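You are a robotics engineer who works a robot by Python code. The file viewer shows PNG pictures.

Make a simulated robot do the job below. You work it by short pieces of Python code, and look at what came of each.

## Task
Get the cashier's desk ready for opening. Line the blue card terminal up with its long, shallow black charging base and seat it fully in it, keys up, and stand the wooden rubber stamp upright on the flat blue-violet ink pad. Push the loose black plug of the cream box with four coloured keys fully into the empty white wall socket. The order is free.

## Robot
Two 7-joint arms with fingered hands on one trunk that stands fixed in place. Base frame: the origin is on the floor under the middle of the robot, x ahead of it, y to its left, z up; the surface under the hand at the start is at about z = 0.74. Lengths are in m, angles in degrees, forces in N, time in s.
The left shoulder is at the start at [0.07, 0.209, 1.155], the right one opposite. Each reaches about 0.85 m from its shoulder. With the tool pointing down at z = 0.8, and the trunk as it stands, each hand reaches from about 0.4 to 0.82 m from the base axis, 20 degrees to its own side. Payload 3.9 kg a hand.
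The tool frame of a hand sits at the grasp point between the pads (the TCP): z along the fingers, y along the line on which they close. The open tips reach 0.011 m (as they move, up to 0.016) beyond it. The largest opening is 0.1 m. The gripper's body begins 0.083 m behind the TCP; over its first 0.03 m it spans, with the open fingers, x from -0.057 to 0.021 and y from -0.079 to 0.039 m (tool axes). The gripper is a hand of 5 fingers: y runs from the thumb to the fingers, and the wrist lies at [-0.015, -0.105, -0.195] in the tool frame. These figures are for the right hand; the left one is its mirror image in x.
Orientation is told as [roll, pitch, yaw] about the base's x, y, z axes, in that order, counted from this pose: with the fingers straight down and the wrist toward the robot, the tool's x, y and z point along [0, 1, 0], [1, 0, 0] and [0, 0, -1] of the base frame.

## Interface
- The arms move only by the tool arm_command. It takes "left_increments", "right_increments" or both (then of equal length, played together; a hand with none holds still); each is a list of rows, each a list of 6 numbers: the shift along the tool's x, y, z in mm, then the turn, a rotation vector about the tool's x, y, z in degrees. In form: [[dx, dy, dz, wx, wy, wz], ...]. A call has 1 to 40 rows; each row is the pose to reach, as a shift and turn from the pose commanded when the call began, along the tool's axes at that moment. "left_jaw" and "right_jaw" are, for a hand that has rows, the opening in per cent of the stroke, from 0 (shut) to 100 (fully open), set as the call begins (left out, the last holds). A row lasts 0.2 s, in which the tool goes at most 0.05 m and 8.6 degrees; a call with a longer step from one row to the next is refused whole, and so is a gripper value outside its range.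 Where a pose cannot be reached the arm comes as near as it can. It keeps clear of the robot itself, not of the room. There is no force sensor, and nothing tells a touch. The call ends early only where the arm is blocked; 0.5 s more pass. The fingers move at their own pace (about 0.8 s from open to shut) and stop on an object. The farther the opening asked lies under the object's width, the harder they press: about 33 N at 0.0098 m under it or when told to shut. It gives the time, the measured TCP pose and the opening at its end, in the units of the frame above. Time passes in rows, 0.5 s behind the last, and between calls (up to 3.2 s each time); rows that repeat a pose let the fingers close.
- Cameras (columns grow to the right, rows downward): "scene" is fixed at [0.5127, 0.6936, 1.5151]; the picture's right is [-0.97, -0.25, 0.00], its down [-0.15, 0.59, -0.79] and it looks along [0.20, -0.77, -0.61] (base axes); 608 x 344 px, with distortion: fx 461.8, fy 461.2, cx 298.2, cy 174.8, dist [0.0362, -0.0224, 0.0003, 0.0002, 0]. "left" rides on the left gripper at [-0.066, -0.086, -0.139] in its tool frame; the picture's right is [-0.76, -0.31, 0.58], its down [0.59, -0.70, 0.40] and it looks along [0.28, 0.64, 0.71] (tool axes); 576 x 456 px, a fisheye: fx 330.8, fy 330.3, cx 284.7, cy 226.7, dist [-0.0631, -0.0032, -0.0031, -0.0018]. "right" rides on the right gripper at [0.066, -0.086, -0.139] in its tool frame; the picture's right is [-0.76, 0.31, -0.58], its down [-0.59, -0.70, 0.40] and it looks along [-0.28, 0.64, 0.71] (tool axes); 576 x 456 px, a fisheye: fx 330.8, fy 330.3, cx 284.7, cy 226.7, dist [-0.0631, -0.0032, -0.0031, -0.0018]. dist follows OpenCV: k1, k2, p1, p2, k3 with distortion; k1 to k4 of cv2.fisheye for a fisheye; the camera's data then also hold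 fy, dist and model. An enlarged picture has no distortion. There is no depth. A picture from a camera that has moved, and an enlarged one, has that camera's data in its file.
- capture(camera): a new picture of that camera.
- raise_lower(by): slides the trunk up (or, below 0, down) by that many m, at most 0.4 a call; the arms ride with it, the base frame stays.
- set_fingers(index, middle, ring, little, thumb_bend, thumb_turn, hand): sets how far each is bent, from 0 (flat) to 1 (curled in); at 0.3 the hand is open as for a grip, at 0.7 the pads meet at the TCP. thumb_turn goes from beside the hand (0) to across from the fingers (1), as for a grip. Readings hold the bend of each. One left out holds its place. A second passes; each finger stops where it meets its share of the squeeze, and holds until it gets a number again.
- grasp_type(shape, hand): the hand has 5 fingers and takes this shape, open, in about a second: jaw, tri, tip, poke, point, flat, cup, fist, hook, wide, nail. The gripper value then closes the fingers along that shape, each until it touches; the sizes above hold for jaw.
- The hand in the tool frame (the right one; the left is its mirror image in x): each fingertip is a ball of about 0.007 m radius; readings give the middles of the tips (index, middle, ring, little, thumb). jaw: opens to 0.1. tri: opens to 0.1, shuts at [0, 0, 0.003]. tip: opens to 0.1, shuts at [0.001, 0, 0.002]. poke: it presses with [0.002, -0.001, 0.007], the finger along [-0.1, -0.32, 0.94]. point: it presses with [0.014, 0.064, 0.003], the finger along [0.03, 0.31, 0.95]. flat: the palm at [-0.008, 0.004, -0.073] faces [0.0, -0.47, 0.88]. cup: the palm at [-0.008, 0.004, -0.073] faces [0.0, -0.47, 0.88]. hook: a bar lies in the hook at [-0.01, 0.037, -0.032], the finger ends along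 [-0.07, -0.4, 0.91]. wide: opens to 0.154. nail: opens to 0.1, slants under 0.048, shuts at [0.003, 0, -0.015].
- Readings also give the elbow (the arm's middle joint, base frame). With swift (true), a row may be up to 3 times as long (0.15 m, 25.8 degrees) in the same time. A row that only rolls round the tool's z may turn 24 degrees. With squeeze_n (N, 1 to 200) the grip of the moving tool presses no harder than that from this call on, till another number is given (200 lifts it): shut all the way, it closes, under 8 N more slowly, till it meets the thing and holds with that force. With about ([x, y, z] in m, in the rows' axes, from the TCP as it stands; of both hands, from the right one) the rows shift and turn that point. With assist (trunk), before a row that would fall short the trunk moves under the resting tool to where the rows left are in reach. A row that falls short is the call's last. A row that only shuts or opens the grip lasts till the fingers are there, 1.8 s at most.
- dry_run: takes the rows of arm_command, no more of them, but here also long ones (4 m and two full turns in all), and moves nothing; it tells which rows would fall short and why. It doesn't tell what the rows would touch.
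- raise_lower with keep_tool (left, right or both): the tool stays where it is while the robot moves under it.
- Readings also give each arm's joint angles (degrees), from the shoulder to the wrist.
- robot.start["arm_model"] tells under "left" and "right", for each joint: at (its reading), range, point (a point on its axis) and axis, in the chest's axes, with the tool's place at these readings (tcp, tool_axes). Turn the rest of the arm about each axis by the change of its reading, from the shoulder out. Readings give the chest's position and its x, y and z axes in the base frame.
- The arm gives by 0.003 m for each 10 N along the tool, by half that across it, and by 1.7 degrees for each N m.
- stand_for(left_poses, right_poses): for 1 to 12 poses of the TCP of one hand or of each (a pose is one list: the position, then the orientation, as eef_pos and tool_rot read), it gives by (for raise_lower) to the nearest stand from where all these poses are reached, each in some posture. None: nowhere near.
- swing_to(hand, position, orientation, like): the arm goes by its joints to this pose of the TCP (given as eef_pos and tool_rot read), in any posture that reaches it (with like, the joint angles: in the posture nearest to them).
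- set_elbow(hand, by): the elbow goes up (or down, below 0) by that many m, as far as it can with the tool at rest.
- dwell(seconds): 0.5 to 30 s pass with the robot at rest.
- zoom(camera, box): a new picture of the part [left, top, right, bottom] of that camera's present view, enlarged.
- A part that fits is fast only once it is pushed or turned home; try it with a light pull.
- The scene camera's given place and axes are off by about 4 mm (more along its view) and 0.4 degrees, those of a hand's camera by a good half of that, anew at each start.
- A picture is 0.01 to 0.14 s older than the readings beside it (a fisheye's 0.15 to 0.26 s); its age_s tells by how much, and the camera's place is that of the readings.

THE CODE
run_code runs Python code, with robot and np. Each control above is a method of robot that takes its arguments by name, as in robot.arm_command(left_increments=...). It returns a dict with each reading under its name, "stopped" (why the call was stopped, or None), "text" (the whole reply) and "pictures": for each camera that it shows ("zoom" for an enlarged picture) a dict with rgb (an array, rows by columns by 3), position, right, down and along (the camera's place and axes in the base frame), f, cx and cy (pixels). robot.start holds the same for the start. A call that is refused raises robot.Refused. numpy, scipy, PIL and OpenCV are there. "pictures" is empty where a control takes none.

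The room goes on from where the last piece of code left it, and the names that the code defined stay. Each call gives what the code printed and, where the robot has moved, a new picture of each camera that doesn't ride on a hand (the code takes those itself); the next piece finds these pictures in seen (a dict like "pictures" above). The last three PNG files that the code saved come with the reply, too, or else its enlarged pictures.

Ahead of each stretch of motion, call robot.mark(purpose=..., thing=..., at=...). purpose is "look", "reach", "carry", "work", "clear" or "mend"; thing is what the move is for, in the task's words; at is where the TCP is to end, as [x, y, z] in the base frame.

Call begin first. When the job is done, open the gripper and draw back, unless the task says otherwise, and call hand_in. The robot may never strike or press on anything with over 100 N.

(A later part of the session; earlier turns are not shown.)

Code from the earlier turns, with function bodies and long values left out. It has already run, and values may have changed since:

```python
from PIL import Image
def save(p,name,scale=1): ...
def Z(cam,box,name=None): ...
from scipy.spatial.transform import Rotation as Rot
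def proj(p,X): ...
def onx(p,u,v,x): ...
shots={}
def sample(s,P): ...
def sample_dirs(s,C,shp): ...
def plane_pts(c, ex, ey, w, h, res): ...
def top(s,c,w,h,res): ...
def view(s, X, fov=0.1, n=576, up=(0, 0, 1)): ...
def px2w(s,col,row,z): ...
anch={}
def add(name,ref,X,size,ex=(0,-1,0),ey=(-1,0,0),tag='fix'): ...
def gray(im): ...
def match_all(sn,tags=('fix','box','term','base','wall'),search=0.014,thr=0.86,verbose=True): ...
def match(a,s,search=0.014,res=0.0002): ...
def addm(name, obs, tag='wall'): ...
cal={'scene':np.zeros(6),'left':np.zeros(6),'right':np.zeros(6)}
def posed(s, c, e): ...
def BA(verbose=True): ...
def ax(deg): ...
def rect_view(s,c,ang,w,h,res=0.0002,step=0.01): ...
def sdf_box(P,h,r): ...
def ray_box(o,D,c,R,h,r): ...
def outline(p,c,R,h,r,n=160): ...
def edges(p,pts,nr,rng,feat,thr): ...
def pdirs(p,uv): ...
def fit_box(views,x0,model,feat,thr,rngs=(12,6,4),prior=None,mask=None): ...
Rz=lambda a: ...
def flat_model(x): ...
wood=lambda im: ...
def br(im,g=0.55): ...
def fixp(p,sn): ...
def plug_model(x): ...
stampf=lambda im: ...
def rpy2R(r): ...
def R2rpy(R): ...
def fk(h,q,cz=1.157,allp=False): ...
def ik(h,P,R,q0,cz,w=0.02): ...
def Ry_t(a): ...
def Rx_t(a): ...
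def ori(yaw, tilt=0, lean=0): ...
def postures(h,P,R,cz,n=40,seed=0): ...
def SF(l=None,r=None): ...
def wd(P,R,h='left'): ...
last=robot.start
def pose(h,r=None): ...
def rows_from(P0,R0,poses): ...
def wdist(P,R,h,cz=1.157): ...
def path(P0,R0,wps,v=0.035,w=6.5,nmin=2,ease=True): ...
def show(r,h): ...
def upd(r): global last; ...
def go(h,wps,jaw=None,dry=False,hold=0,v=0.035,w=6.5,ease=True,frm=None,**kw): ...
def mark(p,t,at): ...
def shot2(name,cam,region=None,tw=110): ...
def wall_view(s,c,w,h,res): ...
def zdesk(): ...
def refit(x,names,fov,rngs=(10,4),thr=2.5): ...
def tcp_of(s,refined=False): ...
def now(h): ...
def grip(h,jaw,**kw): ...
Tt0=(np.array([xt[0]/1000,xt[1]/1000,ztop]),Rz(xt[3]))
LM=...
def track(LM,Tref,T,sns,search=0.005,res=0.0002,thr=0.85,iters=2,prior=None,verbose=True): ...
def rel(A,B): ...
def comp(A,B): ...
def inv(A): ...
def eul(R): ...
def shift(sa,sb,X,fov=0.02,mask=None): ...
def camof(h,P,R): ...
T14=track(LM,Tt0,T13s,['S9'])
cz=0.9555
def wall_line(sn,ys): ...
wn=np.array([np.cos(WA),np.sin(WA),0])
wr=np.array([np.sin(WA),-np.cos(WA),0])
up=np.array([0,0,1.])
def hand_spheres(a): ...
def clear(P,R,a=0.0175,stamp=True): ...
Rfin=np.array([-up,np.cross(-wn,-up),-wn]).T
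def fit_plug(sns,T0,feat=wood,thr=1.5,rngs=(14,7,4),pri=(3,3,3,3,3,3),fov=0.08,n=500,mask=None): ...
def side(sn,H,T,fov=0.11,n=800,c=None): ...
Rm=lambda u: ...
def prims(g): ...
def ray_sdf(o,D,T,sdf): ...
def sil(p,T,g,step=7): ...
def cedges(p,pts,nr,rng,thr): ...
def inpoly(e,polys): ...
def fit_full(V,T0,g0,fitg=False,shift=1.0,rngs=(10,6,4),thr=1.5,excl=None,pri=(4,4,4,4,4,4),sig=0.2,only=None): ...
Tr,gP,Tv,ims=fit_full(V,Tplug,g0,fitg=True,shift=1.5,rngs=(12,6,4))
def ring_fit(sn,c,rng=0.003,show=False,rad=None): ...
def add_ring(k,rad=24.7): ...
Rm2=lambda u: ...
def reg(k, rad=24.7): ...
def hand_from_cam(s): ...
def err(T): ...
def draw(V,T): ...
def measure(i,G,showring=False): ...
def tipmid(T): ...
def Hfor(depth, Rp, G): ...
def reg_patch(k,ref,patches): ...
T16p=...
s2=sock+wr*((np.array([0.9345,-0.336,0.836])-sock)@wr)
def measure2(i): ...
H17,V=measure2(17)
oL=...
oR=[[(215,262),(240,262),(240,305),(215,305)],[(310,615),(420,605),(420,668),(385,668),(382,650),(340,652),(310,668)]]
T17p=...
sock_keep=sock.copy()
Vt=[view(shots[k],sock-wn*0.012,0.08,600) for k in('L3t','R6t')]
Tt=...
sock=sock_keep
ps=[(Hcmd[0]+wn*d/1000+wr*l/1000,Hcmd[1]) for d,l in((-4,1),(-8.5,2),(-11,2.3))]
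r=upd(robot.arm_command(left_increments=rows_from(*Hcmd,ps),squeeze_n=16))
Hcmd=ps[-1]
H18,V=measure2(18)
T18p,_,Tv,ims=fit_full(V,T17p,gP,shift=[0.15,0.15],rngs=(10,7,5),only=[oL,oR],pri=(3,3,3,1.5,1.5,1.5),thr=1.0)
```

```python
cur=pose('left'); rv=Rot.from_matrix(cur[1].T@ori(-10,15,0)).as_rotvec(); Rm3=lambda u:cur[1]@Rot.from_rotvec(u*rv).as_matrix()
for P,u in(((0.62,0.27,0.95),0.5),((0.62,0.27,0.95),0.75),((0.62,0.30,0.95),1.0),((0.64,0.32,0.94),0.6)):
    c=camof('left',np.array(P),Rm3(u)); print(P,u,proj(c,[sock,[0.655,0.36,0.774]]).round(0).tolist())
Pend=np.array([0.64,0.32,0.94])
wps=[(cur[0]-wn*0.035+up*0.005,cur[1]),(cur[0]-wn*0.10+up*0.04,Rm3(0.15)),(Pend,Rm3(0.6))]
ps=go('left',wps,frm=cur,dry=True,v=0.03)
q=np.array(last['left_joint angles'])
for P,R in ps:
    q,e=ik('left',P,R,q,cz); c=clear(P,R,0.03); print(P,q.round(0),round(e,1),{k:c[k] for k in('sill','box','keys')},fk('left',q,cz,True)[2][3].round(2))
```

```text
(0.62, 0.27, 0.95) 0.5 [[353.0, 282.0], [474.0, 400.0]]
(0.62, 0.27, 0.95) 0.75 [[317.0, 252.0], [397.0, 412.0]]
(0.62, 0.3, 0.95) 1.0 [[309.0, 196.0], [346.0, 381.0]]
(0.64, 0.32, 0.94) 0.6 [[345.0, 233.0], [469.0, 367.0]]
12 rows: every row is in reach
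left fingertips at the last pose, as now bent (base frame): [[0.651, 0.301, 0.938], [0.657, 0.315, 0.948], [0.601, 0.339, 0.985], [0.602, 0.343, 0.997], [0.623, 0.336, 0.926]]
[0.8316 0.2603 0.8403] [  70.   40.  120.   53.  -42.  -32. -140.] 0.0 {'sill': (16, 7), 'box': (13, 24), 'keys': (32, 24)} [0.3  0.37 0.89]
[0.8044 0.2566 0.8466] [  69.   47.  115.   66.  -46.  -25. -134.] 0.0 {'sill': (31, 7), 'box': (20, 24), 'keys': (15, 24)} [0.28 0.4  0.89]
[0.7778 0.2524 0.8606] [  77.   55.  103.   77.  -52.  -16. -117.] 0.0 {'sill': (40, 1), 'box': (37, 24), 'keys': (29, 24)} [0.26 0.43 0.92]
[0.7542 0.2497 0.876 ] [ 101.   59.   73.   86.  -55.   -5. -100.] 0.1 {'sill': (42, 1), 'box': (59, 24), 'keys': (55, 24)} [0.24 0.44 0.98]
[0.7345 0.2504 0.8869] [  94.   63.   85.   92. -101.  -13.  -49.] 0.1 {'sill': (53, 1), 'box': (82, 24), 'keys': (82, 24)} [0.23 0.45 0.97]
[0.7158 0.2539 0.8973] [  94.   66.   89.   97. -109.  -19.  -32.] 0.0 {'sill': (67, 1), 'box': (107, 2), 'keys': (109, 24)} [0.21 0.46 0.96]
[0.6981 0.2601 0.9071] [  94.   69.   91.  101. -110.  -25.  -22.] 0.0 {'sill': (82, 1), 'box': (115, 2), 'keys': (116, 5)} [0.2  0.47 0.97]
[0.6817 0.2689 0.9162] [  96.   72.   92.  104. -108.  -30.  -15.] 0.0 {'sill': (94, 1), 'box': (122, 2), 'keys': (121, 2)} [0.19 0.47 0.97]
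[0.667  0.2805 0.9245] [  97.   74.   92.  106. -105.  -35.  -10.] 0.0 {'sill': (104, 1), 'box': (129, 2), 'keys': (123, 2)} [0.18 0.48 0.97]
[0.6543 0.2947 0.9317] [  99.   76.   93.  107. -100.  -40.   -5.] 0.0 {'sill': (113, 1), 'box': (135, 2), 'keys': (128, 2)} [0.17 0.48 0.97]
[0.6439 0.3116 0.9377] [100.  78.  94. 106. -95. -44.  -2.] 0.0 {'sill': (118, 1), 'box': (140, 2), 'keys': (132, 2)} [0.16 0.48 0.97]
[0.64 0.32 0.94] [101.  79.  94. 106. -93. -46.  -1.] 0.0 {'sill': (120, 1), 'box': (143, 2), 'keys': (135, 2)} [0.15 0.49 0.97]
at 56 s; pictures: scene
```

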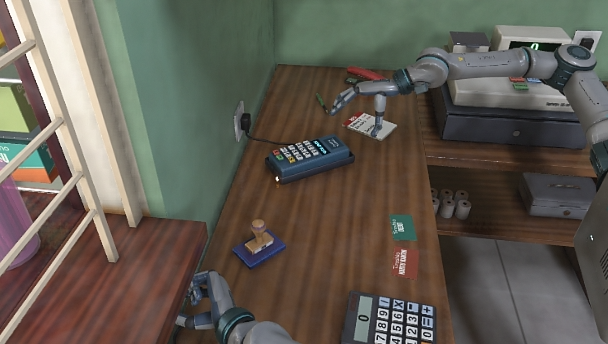

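```python
Pend=np.array([0.645,0.30,0.938])
wps=[(cur[0]-wn*0.035+up*0.006,cur[1]),(cur[0]-wn*0.09+up*0.04,Rm3(0.2)),(Pend,Rm3(0.6))]
mark('clear','loose black plug',Pend)
r=grip('left',58,squeeze_n=200)
cur=pose('left'); ps=go('left',wps,frm=cur,dry=True,v=0.03)
r=go('left',wps,frm=cur,v=0.03)
s=shot2('L19','left'); save(s['base'],'a.png',1.5)
s=shot2('R29','right'); save(s['base'],'b.png',1.5)
s=shot2('S17','scene',(170,50,480,344),120)
Image.fromarray(np.hstack([br(view(shots['L19'],[0.64,0.36,0.774],0.22,500)['rgb'],0.8),br(view(shots['L19'],sock,0.14,500)['rgb'],0.7),br(view(shots['R29'],sock,0.14,500)['rgb'],0.7)])).save('c.png')
```

```text
t 57.0 stopped None | left [0.8484, 0.265, 0.8378] [79.5, 1.8, -85.7] open 0.0598 q [71.1, 34.1, 122.5, 43.3, -40.4, -36.2, -144.1] elbow [0.3128, 0.3528, 0.8887] chest [0.0003, -0.0015, 0.9562]
  tips [[-0.0089, 0.0363, 0.004], [0.0086, 0.0365, 0.0043], [0.0224, -0.0183, -0.0431], [0.0338, -0.0158, -0.0502], [0.0001, -0.0365, 0.0036]] bend [0.46, 0.47, 0.95, 0.97, 0.46, 1.0]
12 rows: every row is in reach
left fingertips at the last pose, as now bent (base frame): [[0.668, 0.27, 0.944], [0.675, 0.282, 0.953], [0.615, 0.318, 0.976], [0.616, 0.323, 0.989], [0.621, 0.323, 0.922]]
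t 59.9 stopped None | left [0.6446, 0.3003, 0.9386] [34.5, -21.9, -42.9] open 0.0586 q [113.5, 76.1, 80.1, 106.8, -96.6, -43.7, 5.6] elbow [0.1603, 0.479, 0.9882] chest [-0.0004, 0.0008, 0.9552]
  tips [[-0.0089, 0.0363, 0.004], [0.0086, 0.0365, 0.0043], [0.0231, -0.0158, -0.0413], [0.0331, -0.0162, -0.049], [0.0001, -0.0365, 0.0036]] bend [0.47, 0.47, 0.94, 0.96, 0.47, 1.0]
  rows 12 err mm [-0.4  0.3  0.6] deg [-0.15 -0.14  0.26]
   ["left joints allow a turn about the tool's z of: [230.0, -110.0]"]
at 60 s; pictures: scene, a.png, b.png, c.png
```

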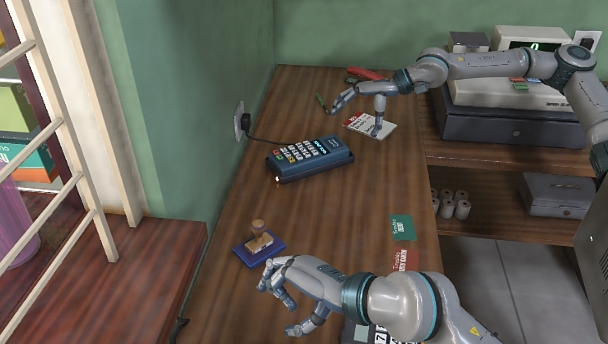

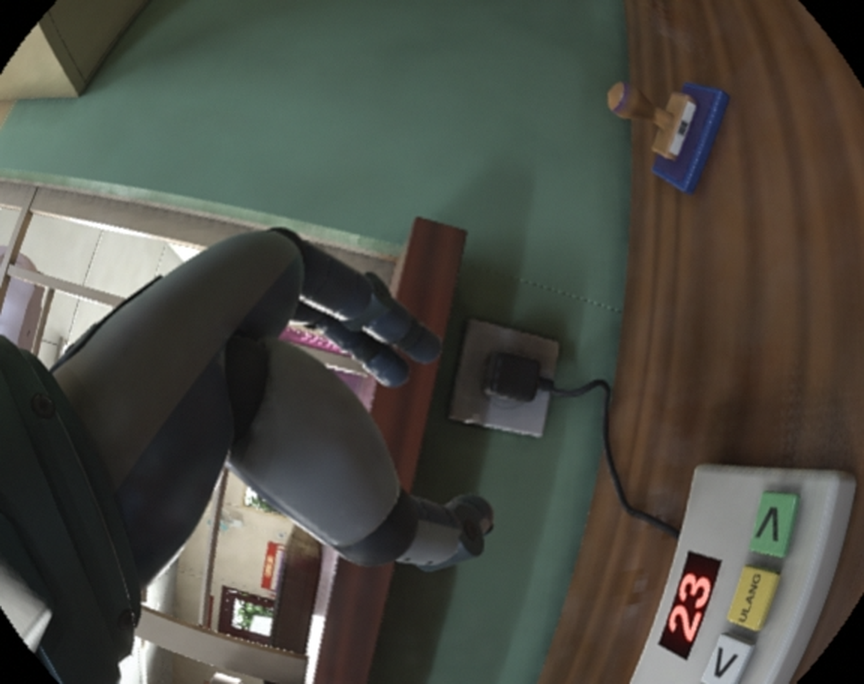

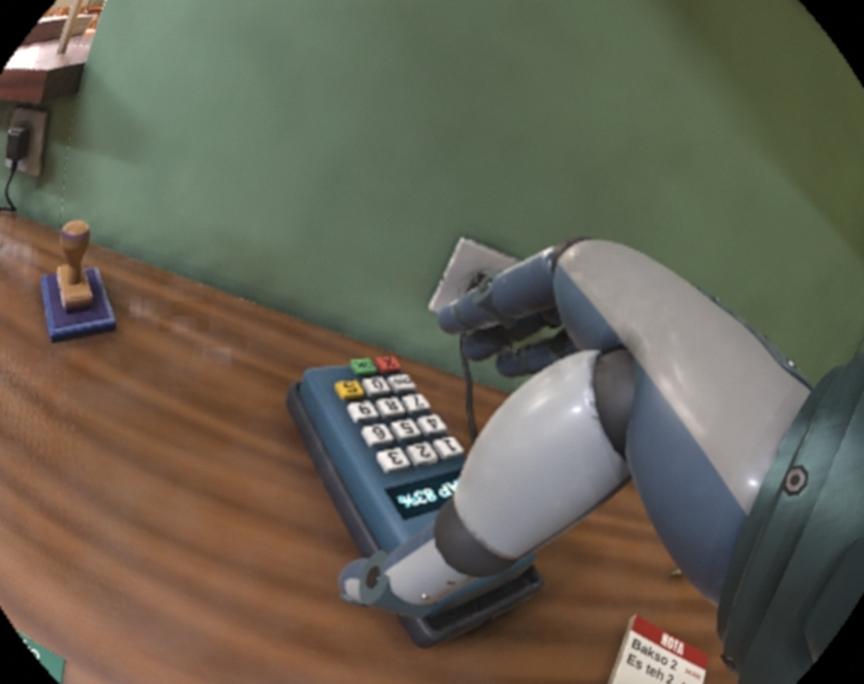

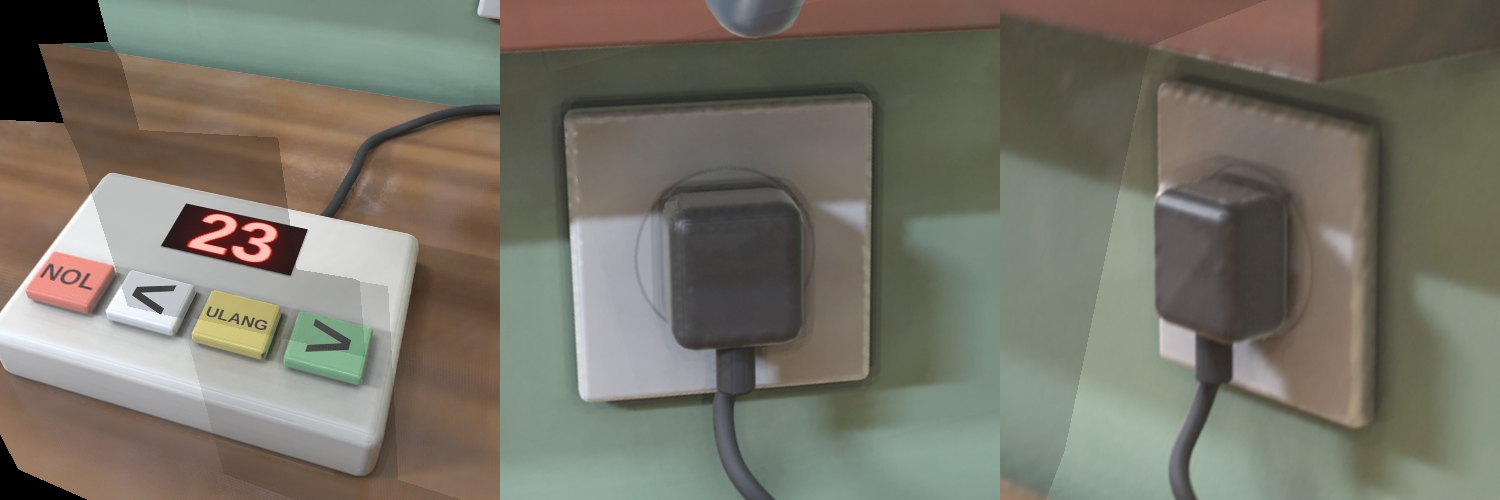

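```python
reg('L19'); reg('R29')
V=[view(shots[k],sock-wn*0.012,0.08,600) for k in('L19','R29')]
Tf,_,Tv,ims=fit_full(V,(sock-wn*0.0127,Rfin),gP,shift=[0.15,0.15],rngs=(10,7,5),pri=(3,3,3,1.5,1.5,1.5),thr=1.0)
print('plug',err(Tf))
for k in('S9','S17'): s=shots[k]; s['o'],s['R']=posed(s,cal['scene'],np.zeros(6))
Ta=track(LM,Tt0,T14,['S9'],verbose=False); Tb_=track(LM,Tt0,T14,['S17'],verbose=False); print('terminal moved mm',(Tb_[0]-Ta[0])*1000,eul(Tb_[1]))
for n in('b<','b>','bU'):
    r_=match(anch[n],shots['L19'],0.006); print(n,None if r_ is None else (round(r_[0],2),r_[2].round(1)))
a=Z('scene',(215,100,425,280)); save(a,'a.png',2)
Image.fromarray((shots['S1']['base']['rgb']*0.5+shots['S17']['base']['rgb']*0.5).astype(np.uint8)).resize((1216,688),Image.LANCZOS).save('b.png')
```

```text
L19 ring 17 [-0.34  0.65]
L19 ring 17 [0.01 0.01]
R29 ring 50 [0.59 0.49]
R29 ring 50 [0.02 0.  ]
dx [ 1.47  0.79  0.04 -0.53  0.95  2.43] sd [0.21 0.16 0.14 0.27 0.24 0.52]
shifts [[-0.02, -0.05], [0.0, 0.06]]
plug ('tips(right,up,in)', [[-1.88, -0.35, 19.17], [-1.9, -0.23, 19.97]], 'rot(right,up,in)', array([-1.01,  2.43, -0.4 ]))
terminal moved mm [-0.0982  0.4226  0.326 ] [-138.51   -1.12    2.04]
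b< None
b> (0.96, array([-0.6,  4.3], dtype=float32))
bU (0.89, array([-1. ,  5.4], dtype=float32))
at 60 s; pictures: a.png, b.png
```

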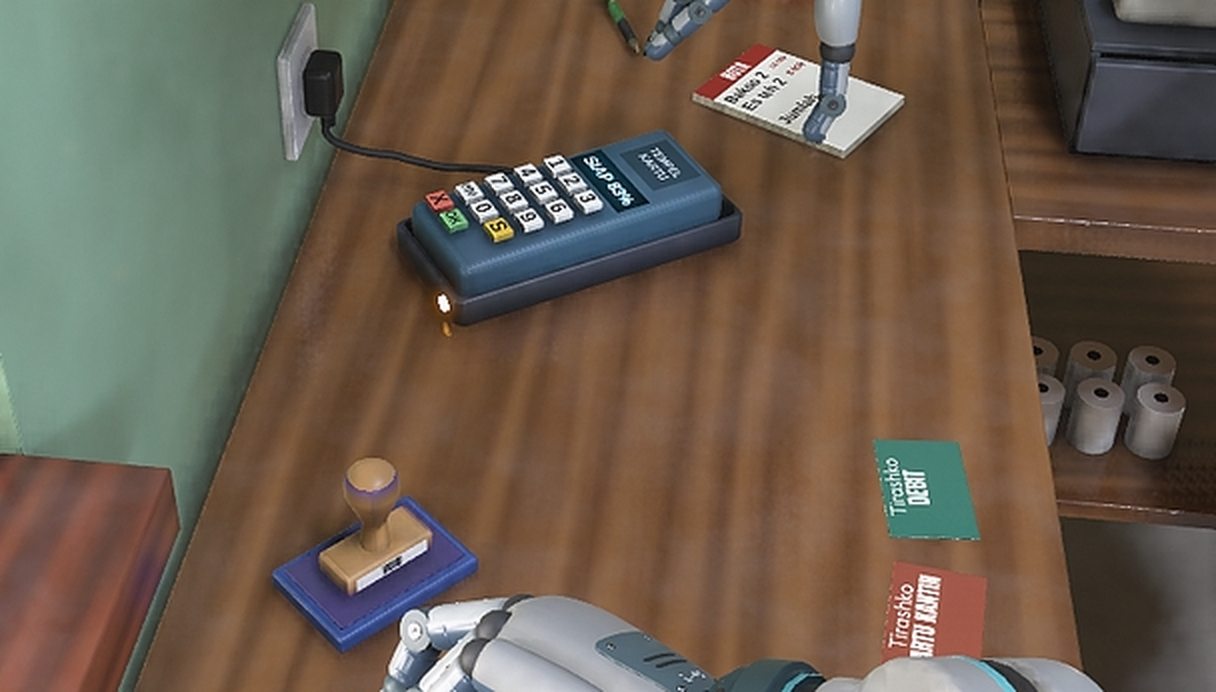

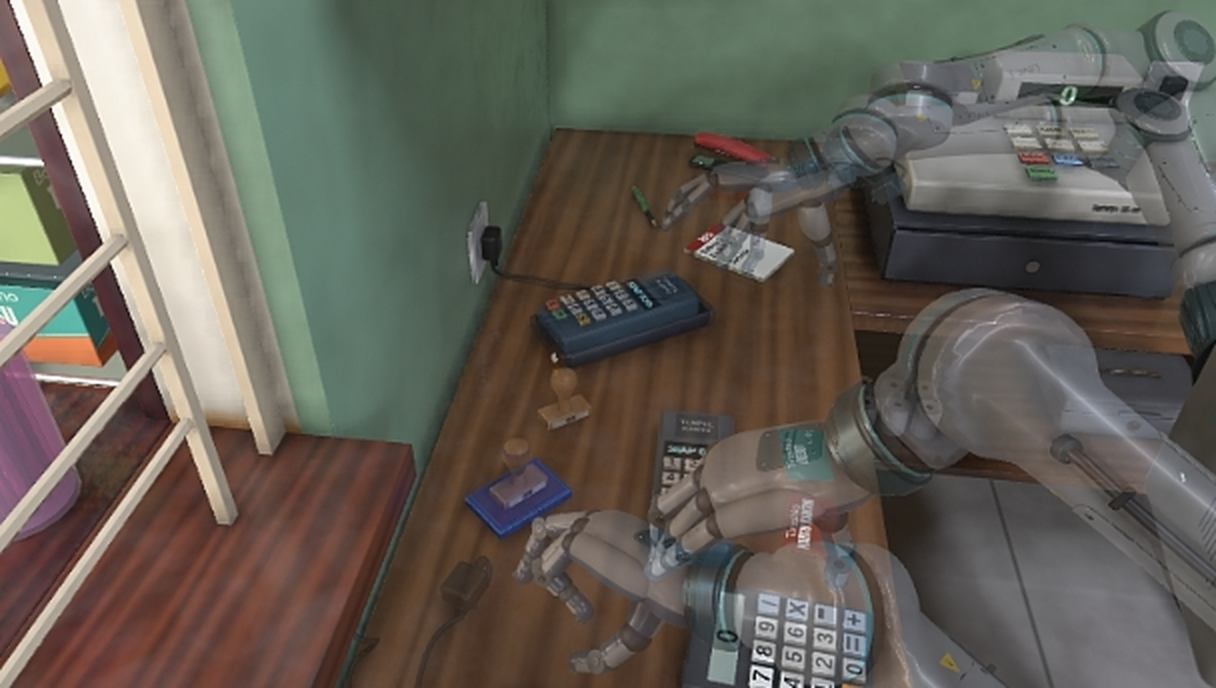

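```python
from PIL import Image
r = robot.capture(camera="scene")
im = r["pictures"]["scene"]["rgb"]
Image.fromarray(im).resize((1216,688), Image.LANCZOS).save("final_scene.png")
r = robot.capture(camera="left")
Image.fromarray(r["pictures"]["left"]["rgb"]).resize((1152,912), Image.LANCZOS).save("final_left.png")
r = robot.capture(camera="right")
Image.fromarray(r["pictures"]["right"]["rgb"]).resize((1152,912), Image.LANCZOS).save("final_right.png")
print(r["text"][:1500])
```

```text
taken
at 60 s; pictures: final_scene.png, final_left.png, final_right.png
```

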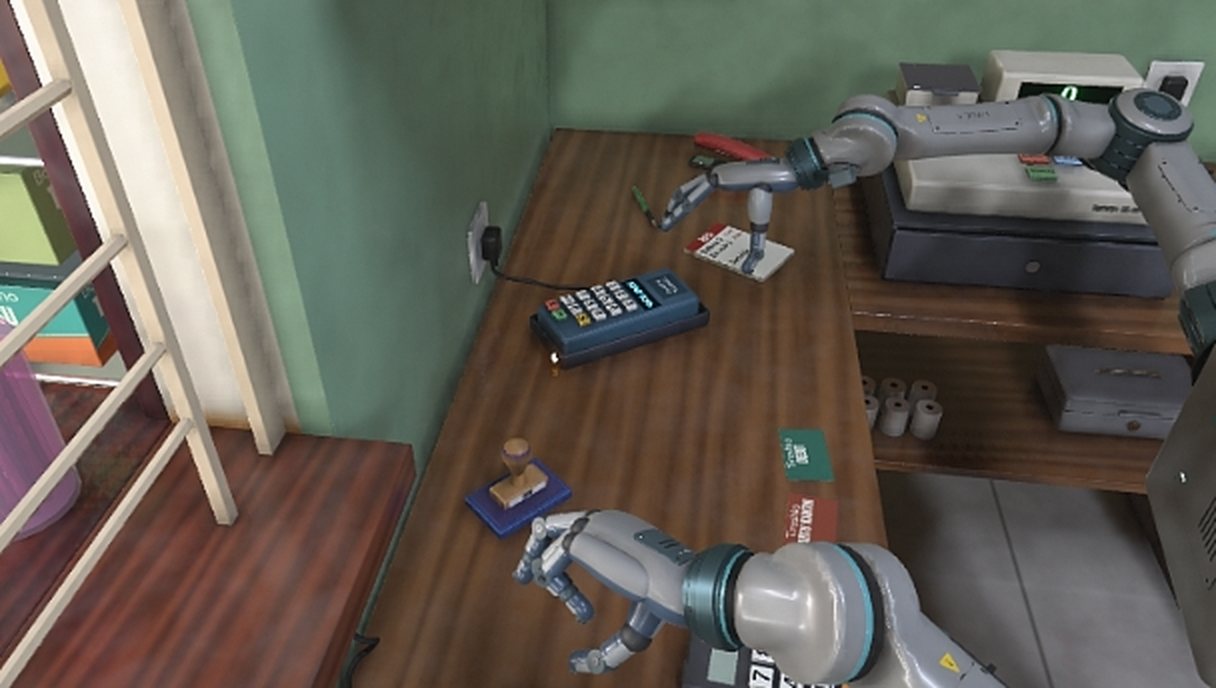

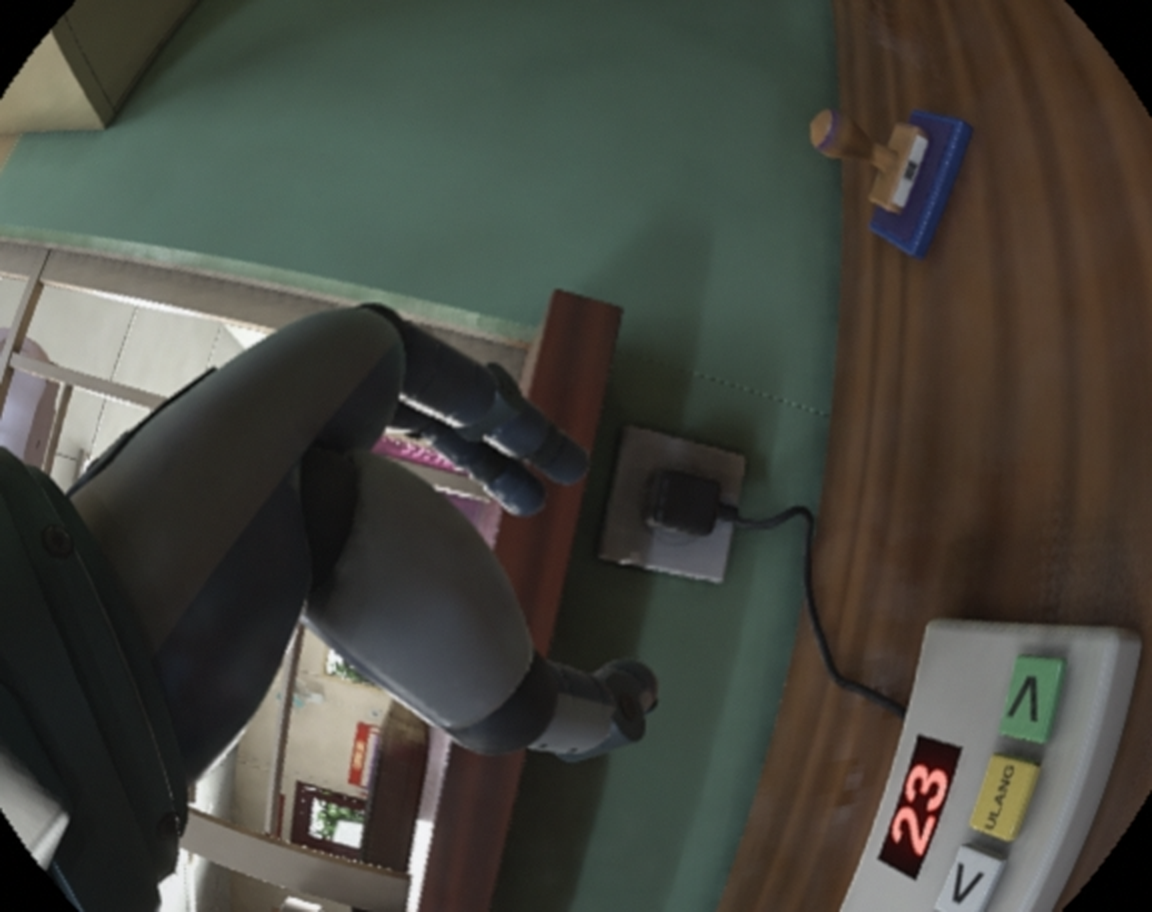

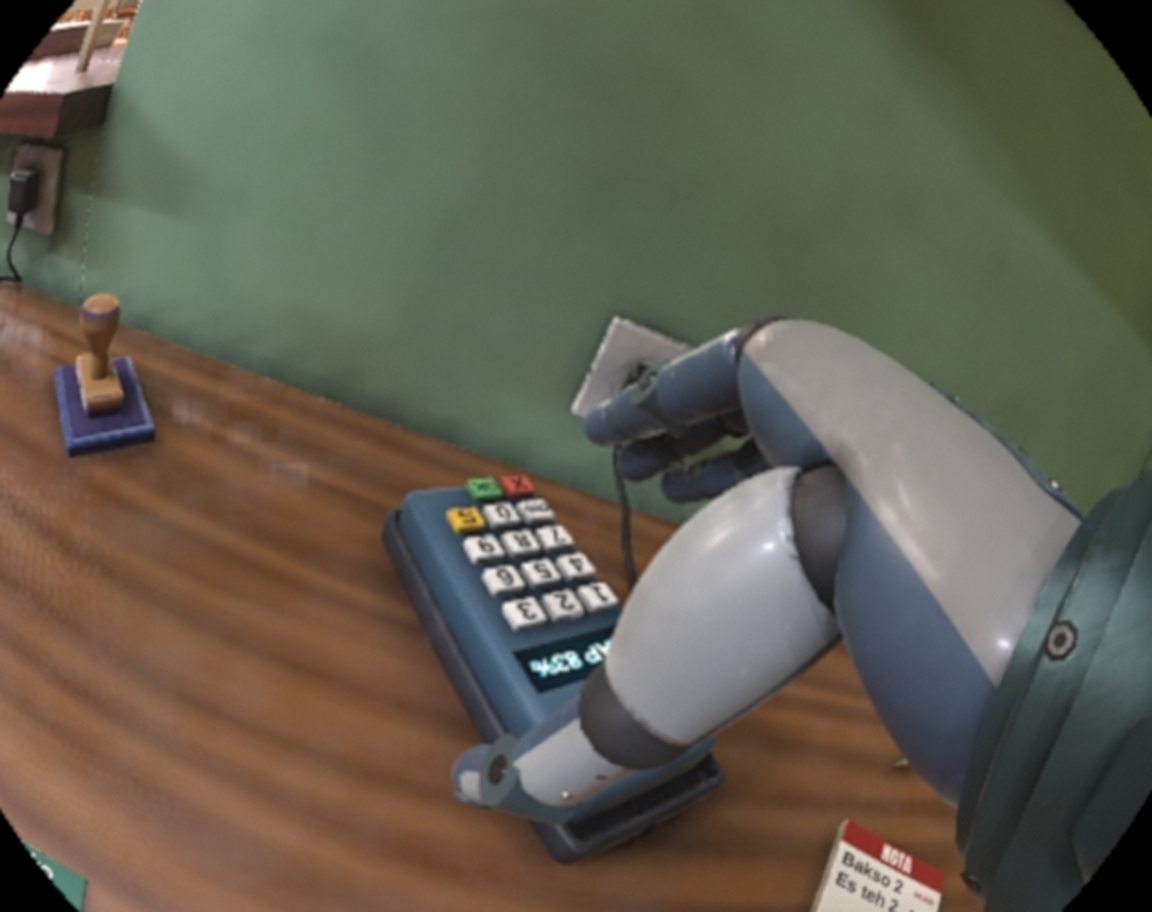

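Request:
hand_in()

```text
Handed in.
```

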